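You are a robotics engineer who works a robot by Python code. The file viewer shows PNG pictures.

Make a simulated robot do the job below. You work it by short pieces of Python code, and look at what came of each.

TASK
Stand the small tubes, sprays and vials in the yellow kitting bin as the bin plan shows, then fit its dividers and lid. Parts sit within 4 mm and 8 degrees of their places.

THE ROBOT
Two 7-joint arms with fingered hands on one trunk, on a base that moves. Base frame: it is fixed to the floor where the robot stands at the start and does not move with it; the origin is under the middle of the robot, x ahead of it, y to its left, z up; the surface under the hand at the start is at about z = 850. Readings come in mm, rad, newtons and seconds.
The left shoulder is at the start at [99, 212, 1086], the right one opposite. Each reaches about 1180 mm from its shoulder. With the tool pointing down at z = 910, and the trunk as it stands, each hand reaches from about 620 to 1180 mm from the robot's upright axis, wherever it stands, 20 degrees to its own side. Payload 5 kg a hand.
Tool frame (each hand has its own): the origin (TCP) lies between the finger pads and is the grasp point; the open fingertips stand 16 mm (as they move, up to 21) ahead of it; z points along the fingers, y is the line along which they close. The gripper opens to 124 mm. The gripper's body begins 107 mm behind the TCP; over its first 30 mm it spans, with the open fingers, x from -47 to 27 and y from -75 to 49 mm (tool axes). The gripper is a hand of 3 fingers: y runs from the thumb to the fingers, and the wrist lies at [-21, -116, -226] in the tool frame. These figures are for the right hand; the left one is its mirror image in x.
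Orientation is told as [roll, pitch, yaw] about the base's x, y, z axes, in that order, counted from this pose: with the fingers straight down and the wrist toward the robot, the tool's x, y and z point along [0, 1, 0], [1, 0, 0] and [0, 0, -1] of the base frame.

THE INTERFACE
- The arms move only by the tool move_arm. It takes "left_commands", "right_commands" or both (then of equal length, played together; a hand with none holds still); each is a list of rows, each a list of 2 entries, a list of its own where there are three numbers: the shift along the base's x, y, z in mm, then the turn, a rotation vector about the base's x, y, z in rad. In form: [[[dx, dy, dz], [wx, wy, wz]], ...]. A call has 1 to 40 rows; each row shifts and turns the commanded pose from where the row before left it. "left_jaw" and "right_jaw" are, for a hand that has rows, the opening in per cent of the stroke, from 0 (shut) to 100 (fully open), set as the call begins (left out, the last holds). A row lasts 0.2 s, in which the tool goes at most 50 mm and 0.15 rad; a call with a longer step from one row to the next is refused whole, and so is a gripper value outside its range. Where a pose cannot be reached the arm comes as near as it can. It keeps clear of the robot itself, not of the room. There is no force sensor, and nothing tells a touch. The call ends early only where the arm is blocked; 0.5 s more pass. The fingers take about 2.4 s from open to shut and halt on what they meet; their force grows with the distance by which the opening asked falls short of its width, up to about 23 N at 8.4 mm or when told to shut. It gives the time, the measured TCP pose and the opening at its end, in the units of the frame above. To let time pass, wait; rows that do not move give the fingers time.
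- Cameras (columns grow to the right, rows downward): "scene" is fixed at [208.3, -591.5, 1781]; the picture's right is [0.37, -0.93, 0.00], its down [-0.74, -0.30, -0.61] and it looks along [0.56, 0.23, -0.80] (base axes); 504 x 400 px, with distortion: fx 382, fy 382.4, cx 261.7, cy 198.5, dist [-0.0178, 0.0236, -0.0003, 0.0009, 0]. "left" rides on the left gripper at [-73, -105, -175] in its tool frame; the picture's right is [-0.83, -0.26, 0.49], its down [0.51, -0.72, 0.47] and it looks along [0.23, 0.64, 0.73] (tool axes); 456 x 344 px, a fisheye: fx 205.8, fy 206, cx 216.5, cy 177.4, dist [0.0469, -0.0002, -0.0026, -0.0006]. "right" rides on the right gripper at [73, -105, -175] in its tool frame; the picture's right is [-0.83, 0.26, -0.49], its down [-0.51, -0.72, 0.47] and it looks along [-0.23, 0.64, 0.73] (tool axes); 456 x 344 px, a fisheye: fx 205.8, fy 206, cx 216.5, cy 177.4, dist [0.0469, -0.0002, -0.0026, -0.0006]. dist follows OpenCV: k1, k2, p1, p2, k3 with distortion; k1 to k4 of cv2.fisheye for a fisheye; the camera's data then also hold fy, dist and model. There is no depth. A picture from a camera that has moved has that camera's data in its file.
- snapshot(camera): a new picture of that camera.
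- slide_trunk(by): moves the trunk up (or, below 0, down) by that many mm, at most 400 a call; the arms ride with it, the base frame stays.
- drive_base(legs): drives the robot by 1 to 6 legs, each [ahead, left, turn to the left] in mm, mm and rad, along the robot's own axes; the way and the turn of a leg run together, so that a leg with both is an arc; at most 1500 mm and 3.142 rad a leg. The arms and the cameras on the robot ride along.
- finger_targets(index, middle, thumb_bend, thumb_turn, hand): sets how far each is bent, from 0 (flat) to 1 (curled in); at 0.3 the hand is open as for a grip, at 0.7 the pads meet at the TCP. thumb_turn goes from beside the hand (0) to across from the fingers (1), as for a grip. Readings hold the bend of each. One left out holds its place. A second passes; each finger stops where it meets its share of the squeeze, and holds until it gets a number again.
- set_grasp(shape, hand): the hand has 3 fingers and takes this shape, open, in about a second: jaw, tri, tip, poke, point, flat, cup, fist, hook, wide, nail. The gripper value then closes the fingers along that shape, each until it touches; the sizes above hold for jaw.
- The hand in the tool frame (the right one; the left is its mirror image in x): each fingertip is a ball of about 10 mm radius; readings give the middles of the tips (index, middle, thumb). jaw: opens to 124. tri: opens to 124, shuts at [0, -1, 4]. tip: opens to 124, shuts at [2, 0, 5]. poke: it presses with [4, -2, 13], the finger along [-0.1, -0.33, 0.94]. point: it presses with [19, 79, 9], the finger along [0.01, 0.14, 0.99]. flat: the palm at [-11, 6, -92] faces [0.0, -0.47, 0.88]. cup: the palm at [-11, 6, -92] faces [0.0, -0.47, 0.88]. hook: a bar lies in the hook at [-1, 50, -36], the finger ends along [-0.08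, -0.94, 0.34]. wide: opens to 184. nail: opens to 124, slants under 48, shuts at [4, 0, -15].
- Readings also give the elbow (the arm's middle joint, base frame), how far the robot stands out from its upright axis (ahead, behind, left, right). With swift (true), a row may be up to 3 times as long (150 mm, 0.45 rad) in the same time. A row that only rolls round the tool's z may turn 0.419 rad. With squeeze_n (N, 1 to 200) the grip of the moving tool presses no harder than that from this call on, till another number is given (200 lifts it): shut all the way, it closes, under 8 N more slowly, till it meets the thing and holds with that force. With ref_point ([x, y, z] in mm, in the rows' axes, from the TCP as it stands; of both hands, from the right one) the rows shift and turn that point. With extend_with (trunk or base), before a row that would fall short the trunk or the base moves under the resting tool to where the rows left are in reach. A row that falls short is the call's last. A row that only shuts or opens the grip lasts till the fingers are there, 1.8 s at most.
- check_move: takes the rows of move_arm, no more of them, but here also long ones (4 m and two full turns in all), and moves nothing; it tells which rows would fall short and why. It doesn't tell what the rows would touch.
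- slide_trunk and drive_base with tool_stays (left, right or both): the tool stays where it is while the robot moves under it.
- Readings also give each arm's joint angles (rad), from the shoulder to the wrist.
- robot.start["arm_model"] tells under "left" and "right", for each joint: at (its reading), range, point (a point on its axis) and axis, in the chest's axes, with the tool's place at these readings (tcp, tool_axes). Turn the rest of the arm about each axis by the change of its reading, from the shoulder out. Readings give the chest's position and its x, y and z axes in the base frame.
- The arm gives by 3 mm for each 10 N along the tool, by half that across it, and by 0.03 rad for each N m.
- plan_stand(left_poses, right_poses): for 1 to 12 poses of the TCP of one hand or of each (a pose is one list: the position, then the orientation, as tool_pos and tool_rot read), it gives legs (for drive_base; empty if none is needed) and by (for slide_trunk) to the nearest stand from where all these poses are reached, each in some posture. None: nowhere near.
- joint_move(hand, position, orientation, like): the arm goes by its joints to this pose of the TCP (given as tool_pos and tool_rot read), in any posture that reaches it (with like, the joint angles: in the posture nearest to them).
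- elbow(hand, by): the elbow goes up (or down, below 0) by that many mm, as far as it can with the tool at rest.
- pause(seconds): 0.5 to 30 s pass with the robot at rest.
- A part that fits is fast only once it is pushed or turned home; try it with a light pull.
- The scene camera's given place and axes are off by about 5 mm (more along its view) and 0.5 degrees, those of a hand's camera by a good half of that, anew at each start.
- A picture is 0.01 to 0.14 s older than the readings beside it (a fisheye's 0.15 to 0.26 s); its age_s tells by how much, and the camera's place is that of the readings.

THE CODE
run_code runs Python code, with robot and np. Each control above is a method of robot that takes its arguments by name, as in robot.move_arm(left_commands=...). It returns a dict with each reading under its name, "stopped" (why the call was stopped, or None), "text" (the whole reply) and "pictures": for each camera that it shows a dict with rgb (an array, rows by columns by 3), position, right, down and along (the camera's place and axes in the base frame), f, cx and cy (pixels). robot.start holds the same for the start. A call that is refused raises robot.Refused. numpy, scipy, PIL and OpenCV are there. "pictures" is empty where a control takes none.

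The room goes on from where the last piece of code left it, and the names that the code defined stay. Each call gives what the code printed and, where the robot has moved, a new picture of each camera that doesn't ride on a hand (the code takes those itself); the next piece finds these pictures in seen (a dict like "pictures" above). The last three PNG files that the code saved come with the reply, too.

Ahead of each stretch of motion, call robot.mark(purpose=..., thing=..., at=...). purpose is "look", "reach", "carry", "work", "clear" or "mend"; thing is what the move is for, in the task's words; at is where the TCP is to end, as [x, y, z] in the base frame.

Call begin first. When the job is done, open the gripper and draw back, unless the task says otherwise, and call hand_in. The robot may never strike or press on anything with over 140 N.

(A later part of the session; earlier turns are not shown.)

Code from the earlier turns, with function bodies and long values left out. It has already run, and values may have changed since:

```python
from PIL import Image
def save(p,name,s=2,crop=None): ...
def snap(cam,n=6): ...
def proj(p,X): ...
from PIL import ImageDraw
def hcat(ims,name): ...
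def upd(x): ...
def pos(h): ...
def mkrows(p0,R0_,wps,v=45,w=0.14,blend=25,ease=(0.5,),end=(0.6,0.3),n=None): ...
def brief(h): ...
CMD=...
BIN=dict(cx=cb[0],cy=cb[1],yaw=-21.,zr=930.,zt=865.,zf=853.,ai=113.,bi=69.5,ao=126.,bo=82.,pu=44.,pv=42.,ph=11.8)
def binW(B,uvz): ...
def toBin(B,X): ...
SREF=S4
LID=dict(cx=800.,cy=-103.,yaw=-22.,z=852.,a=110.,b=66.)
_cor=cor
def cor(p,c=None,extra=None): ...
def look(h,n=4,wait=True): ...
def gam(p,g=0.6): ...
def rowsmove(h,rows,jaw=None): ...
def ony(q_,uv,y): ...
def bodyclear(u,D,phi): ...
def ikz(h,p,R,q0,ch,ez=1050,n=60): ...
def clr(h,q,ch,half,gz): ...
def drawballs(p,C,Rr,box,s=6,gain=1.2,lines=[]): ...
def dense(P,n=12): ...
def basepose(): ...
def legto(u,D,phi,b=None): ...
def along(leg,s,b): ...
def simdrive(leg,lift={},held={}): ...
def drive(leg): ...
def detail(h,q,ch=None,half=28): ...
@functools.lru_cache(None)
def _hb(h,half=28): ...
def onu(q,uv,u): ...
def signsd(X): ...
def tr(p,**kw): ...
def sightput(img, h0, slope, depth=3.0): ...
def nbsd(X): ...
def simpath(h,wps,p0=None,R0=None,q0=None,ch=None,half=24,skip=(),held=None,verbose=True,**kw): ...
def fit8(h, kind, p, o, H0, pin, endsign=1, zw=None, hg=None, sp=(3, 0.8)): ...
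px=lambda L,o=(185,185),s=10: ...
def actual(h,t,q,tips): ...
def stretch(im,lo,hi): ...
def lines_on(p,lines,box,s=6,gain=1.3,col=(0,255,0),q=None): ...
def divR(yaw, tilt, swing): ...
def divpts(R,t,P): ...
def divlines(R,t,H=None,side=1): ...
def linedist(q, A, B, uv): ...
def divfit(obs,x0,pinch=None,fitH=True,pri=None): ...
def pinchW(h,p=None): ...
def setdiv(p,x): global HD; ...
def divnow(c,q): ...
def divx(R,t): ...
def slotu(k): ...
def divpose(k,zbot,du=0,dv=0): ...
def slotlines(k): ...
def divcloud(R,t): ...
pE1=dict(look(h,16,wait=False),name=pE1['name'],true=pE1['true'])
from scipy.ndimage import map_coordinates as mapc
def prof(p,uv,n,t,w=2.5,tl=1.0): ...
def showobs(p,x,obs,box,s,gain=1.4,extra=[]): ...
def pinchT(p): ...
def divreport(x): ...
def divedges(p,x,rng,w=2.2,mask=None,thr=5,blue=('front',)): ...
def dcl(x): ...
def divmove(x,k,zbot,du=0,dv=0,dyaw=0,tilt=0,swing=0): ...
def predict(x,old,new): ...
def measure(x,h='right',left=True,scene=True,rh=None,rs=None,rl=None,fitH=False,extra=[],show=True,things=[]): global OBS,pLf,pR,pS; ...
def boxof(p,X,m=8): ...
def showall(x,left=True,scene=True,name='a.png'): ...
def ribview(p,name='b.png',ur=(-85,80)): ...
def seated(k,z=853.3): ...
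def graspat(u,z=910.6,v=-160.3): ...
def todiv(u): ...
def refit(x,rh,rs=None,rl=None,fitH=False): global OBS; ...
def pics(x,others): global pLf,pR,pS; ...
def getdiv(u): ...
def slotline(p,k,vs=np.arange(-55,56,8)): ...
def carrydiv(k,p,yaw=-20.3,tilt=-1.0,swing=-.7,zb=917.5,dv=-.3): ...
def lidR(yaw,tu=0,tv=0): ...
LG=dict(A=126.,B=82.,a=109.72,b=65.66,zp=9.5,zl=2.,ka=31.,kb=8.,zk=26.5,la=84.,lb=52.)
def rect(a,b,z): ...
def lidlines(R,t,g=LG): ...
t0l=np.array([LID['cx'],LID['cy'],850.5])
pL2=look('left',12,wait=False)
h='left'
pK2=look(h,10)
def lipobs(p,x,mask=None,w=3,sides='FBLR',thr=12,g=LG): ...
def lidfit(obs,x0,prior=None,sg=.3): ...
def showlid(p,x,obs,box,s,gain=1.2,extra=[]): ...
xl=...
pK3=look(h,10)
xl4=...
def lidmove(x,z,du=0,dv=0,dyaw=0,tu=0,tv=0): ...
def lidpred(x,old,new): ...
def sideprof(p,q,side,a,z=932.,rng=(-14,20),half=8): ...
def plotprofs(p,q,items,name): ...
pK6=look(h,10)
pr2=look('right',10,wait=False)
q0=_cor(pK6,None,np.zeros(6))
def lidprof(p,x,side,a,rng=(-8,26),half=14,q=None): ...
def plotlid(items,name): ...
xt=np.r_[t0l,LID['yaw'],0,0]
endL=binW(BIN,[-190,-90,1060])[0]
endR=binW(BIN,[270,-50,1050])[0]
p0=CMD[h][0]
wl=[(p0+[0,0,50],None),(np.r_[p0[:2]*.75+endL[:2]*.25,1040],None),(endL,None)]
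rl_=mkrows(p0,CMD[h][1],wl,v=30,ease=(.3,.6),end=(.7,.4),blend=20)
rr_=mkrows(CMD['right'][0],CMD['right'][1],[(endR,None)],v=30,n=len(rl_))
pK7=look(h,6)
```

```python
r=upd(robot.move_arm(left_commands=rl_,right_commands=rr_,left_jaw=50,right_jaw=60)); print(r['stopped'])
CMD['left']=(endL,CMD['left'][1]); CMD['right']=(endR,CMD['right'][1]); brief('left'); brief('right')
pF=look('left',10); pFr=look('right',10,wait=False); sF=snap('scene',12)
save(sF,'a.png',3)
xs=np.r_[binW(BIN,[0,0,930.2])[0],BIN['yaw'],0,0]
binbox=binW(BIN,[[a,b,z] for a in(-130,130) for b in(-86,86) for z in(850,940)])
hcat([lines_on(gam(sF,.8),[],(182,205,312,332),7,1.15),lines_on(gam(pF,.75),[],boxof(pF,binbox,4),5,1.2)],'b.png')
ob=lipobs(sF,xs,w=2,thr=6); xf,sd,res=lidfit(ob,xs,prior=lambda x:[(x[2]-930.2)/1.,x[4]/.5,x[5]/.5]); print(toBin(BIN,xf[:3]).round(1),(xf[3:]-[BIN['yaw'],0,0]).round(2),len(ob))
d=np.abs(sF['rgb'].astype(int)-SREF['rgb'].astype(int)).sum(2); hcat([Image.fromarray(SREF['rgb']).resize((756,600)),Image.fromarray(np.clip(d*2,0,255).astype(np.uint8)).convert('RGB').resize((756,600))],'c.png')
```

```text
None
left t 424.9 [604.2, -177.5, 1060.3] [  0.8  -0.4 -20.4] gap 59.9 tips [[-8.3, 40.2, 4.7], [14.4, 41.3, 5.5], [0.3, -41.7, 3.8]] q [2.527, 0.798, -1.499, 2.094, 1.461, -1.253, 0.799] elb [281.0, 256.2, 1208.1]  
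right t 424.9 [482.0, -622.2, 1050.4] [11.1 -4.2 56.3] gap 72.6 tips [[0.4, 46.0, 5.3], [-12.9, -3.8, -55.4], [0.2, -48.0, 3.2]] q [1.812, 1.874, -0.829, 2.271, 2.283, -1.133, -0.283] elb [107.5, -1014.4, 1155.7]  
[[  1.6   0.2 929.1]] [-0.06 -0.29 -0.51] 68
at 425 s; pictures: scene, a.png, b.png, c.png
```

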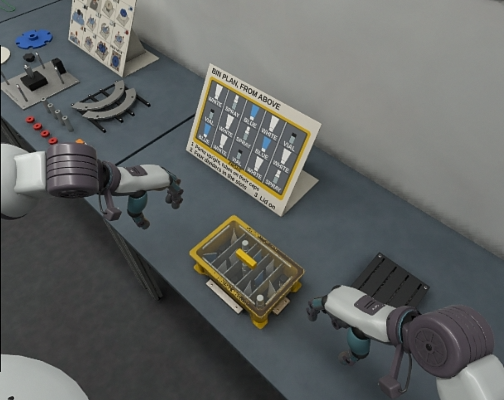

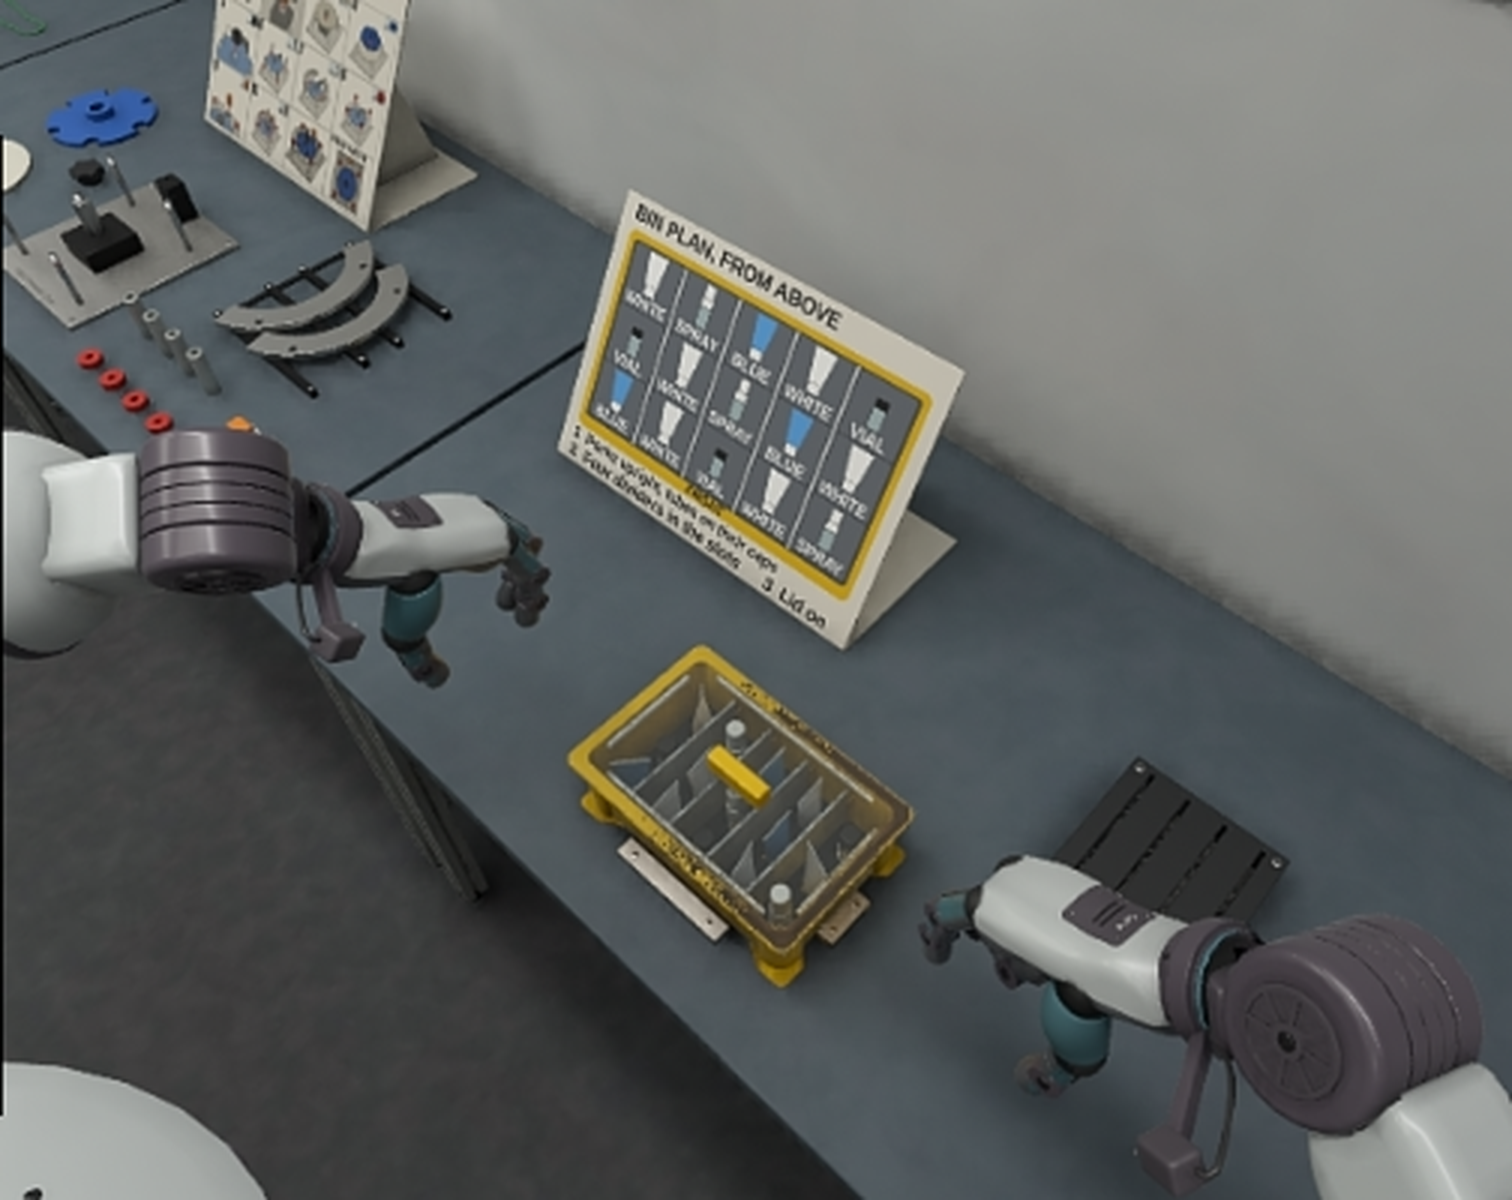

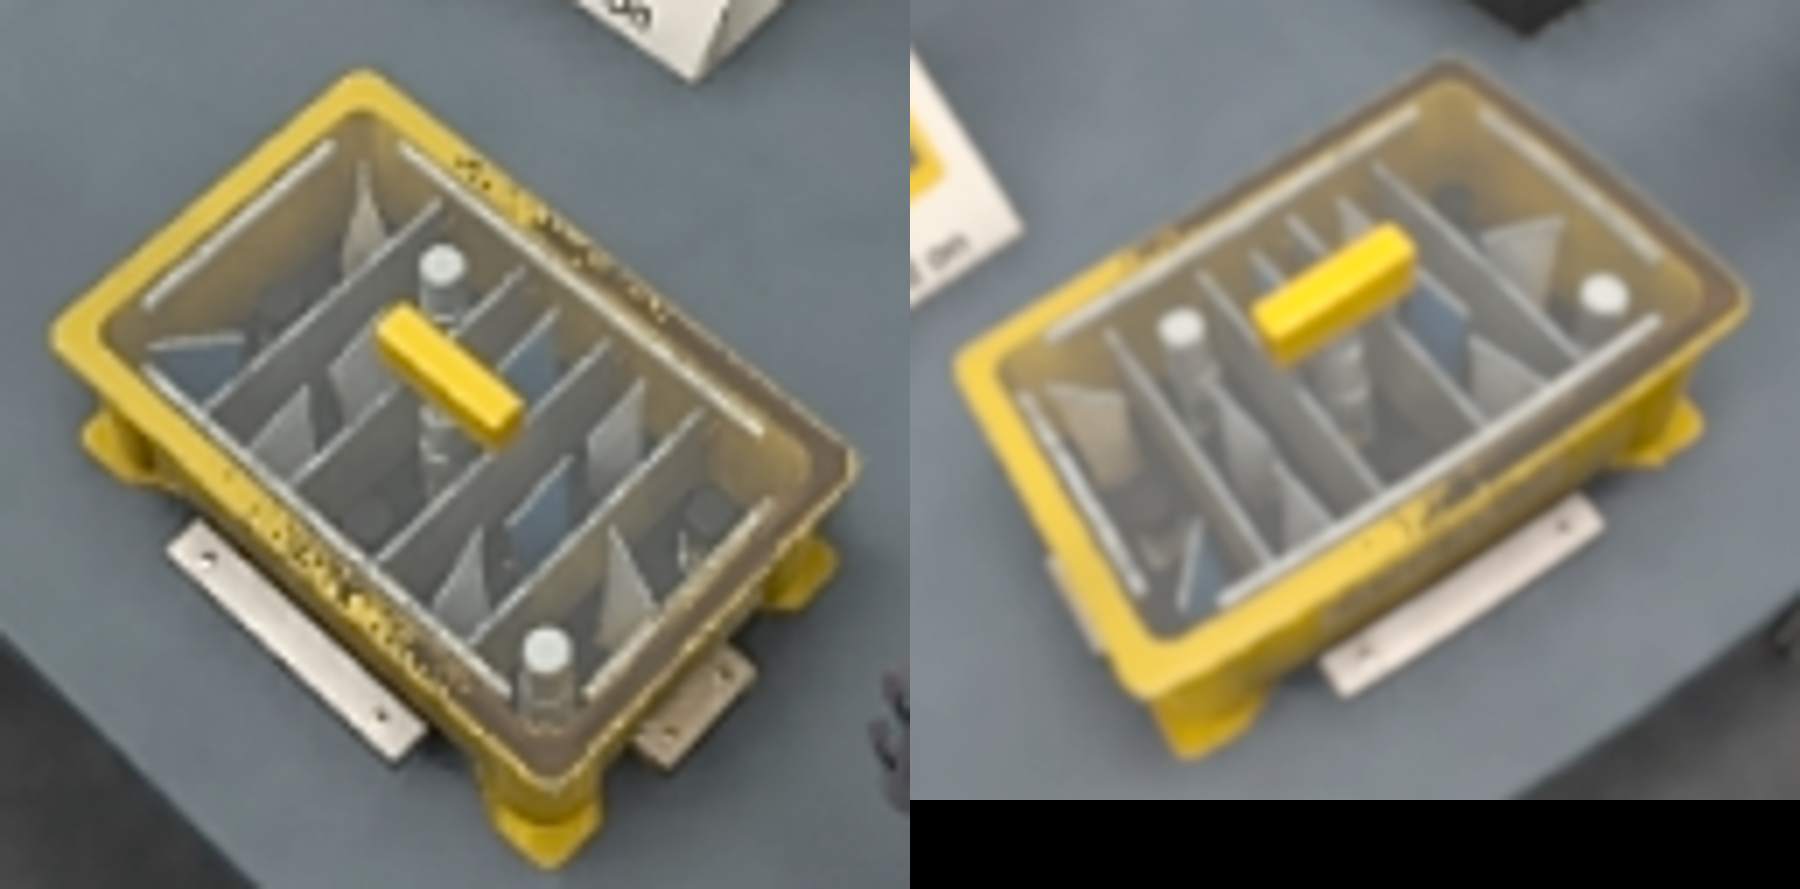

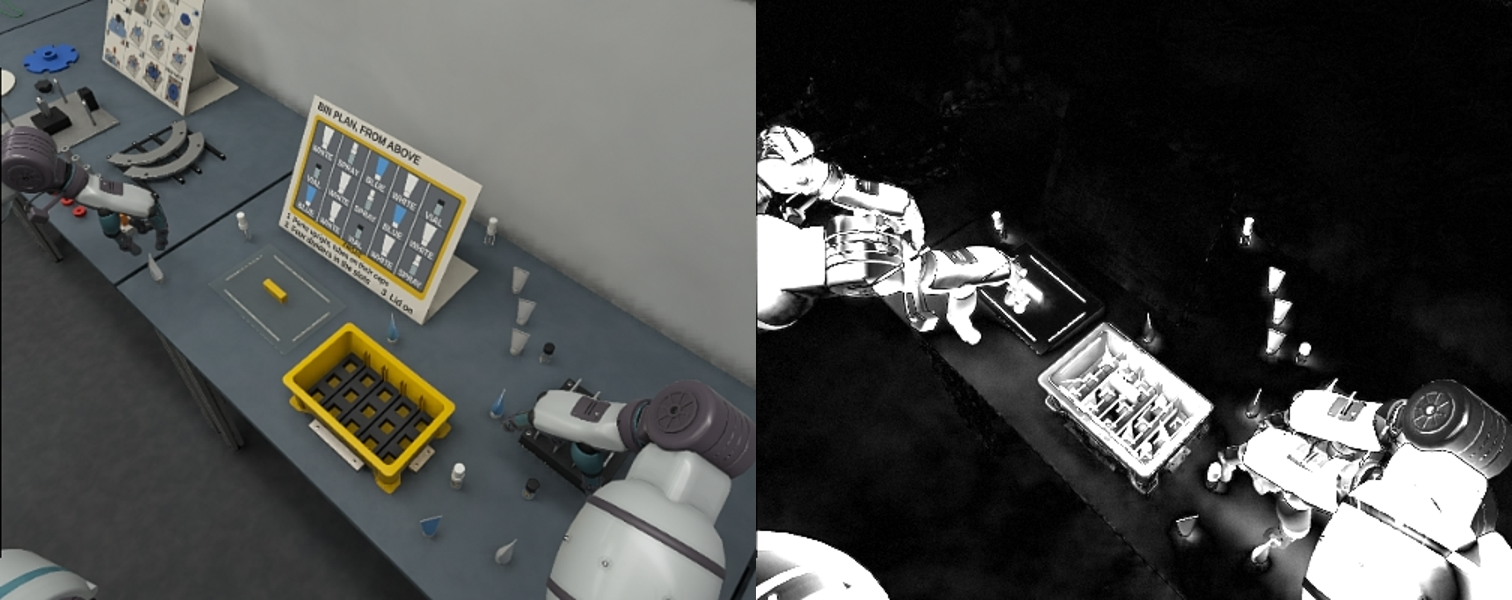

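Request:
hand_in()

```text
Handed in.
```

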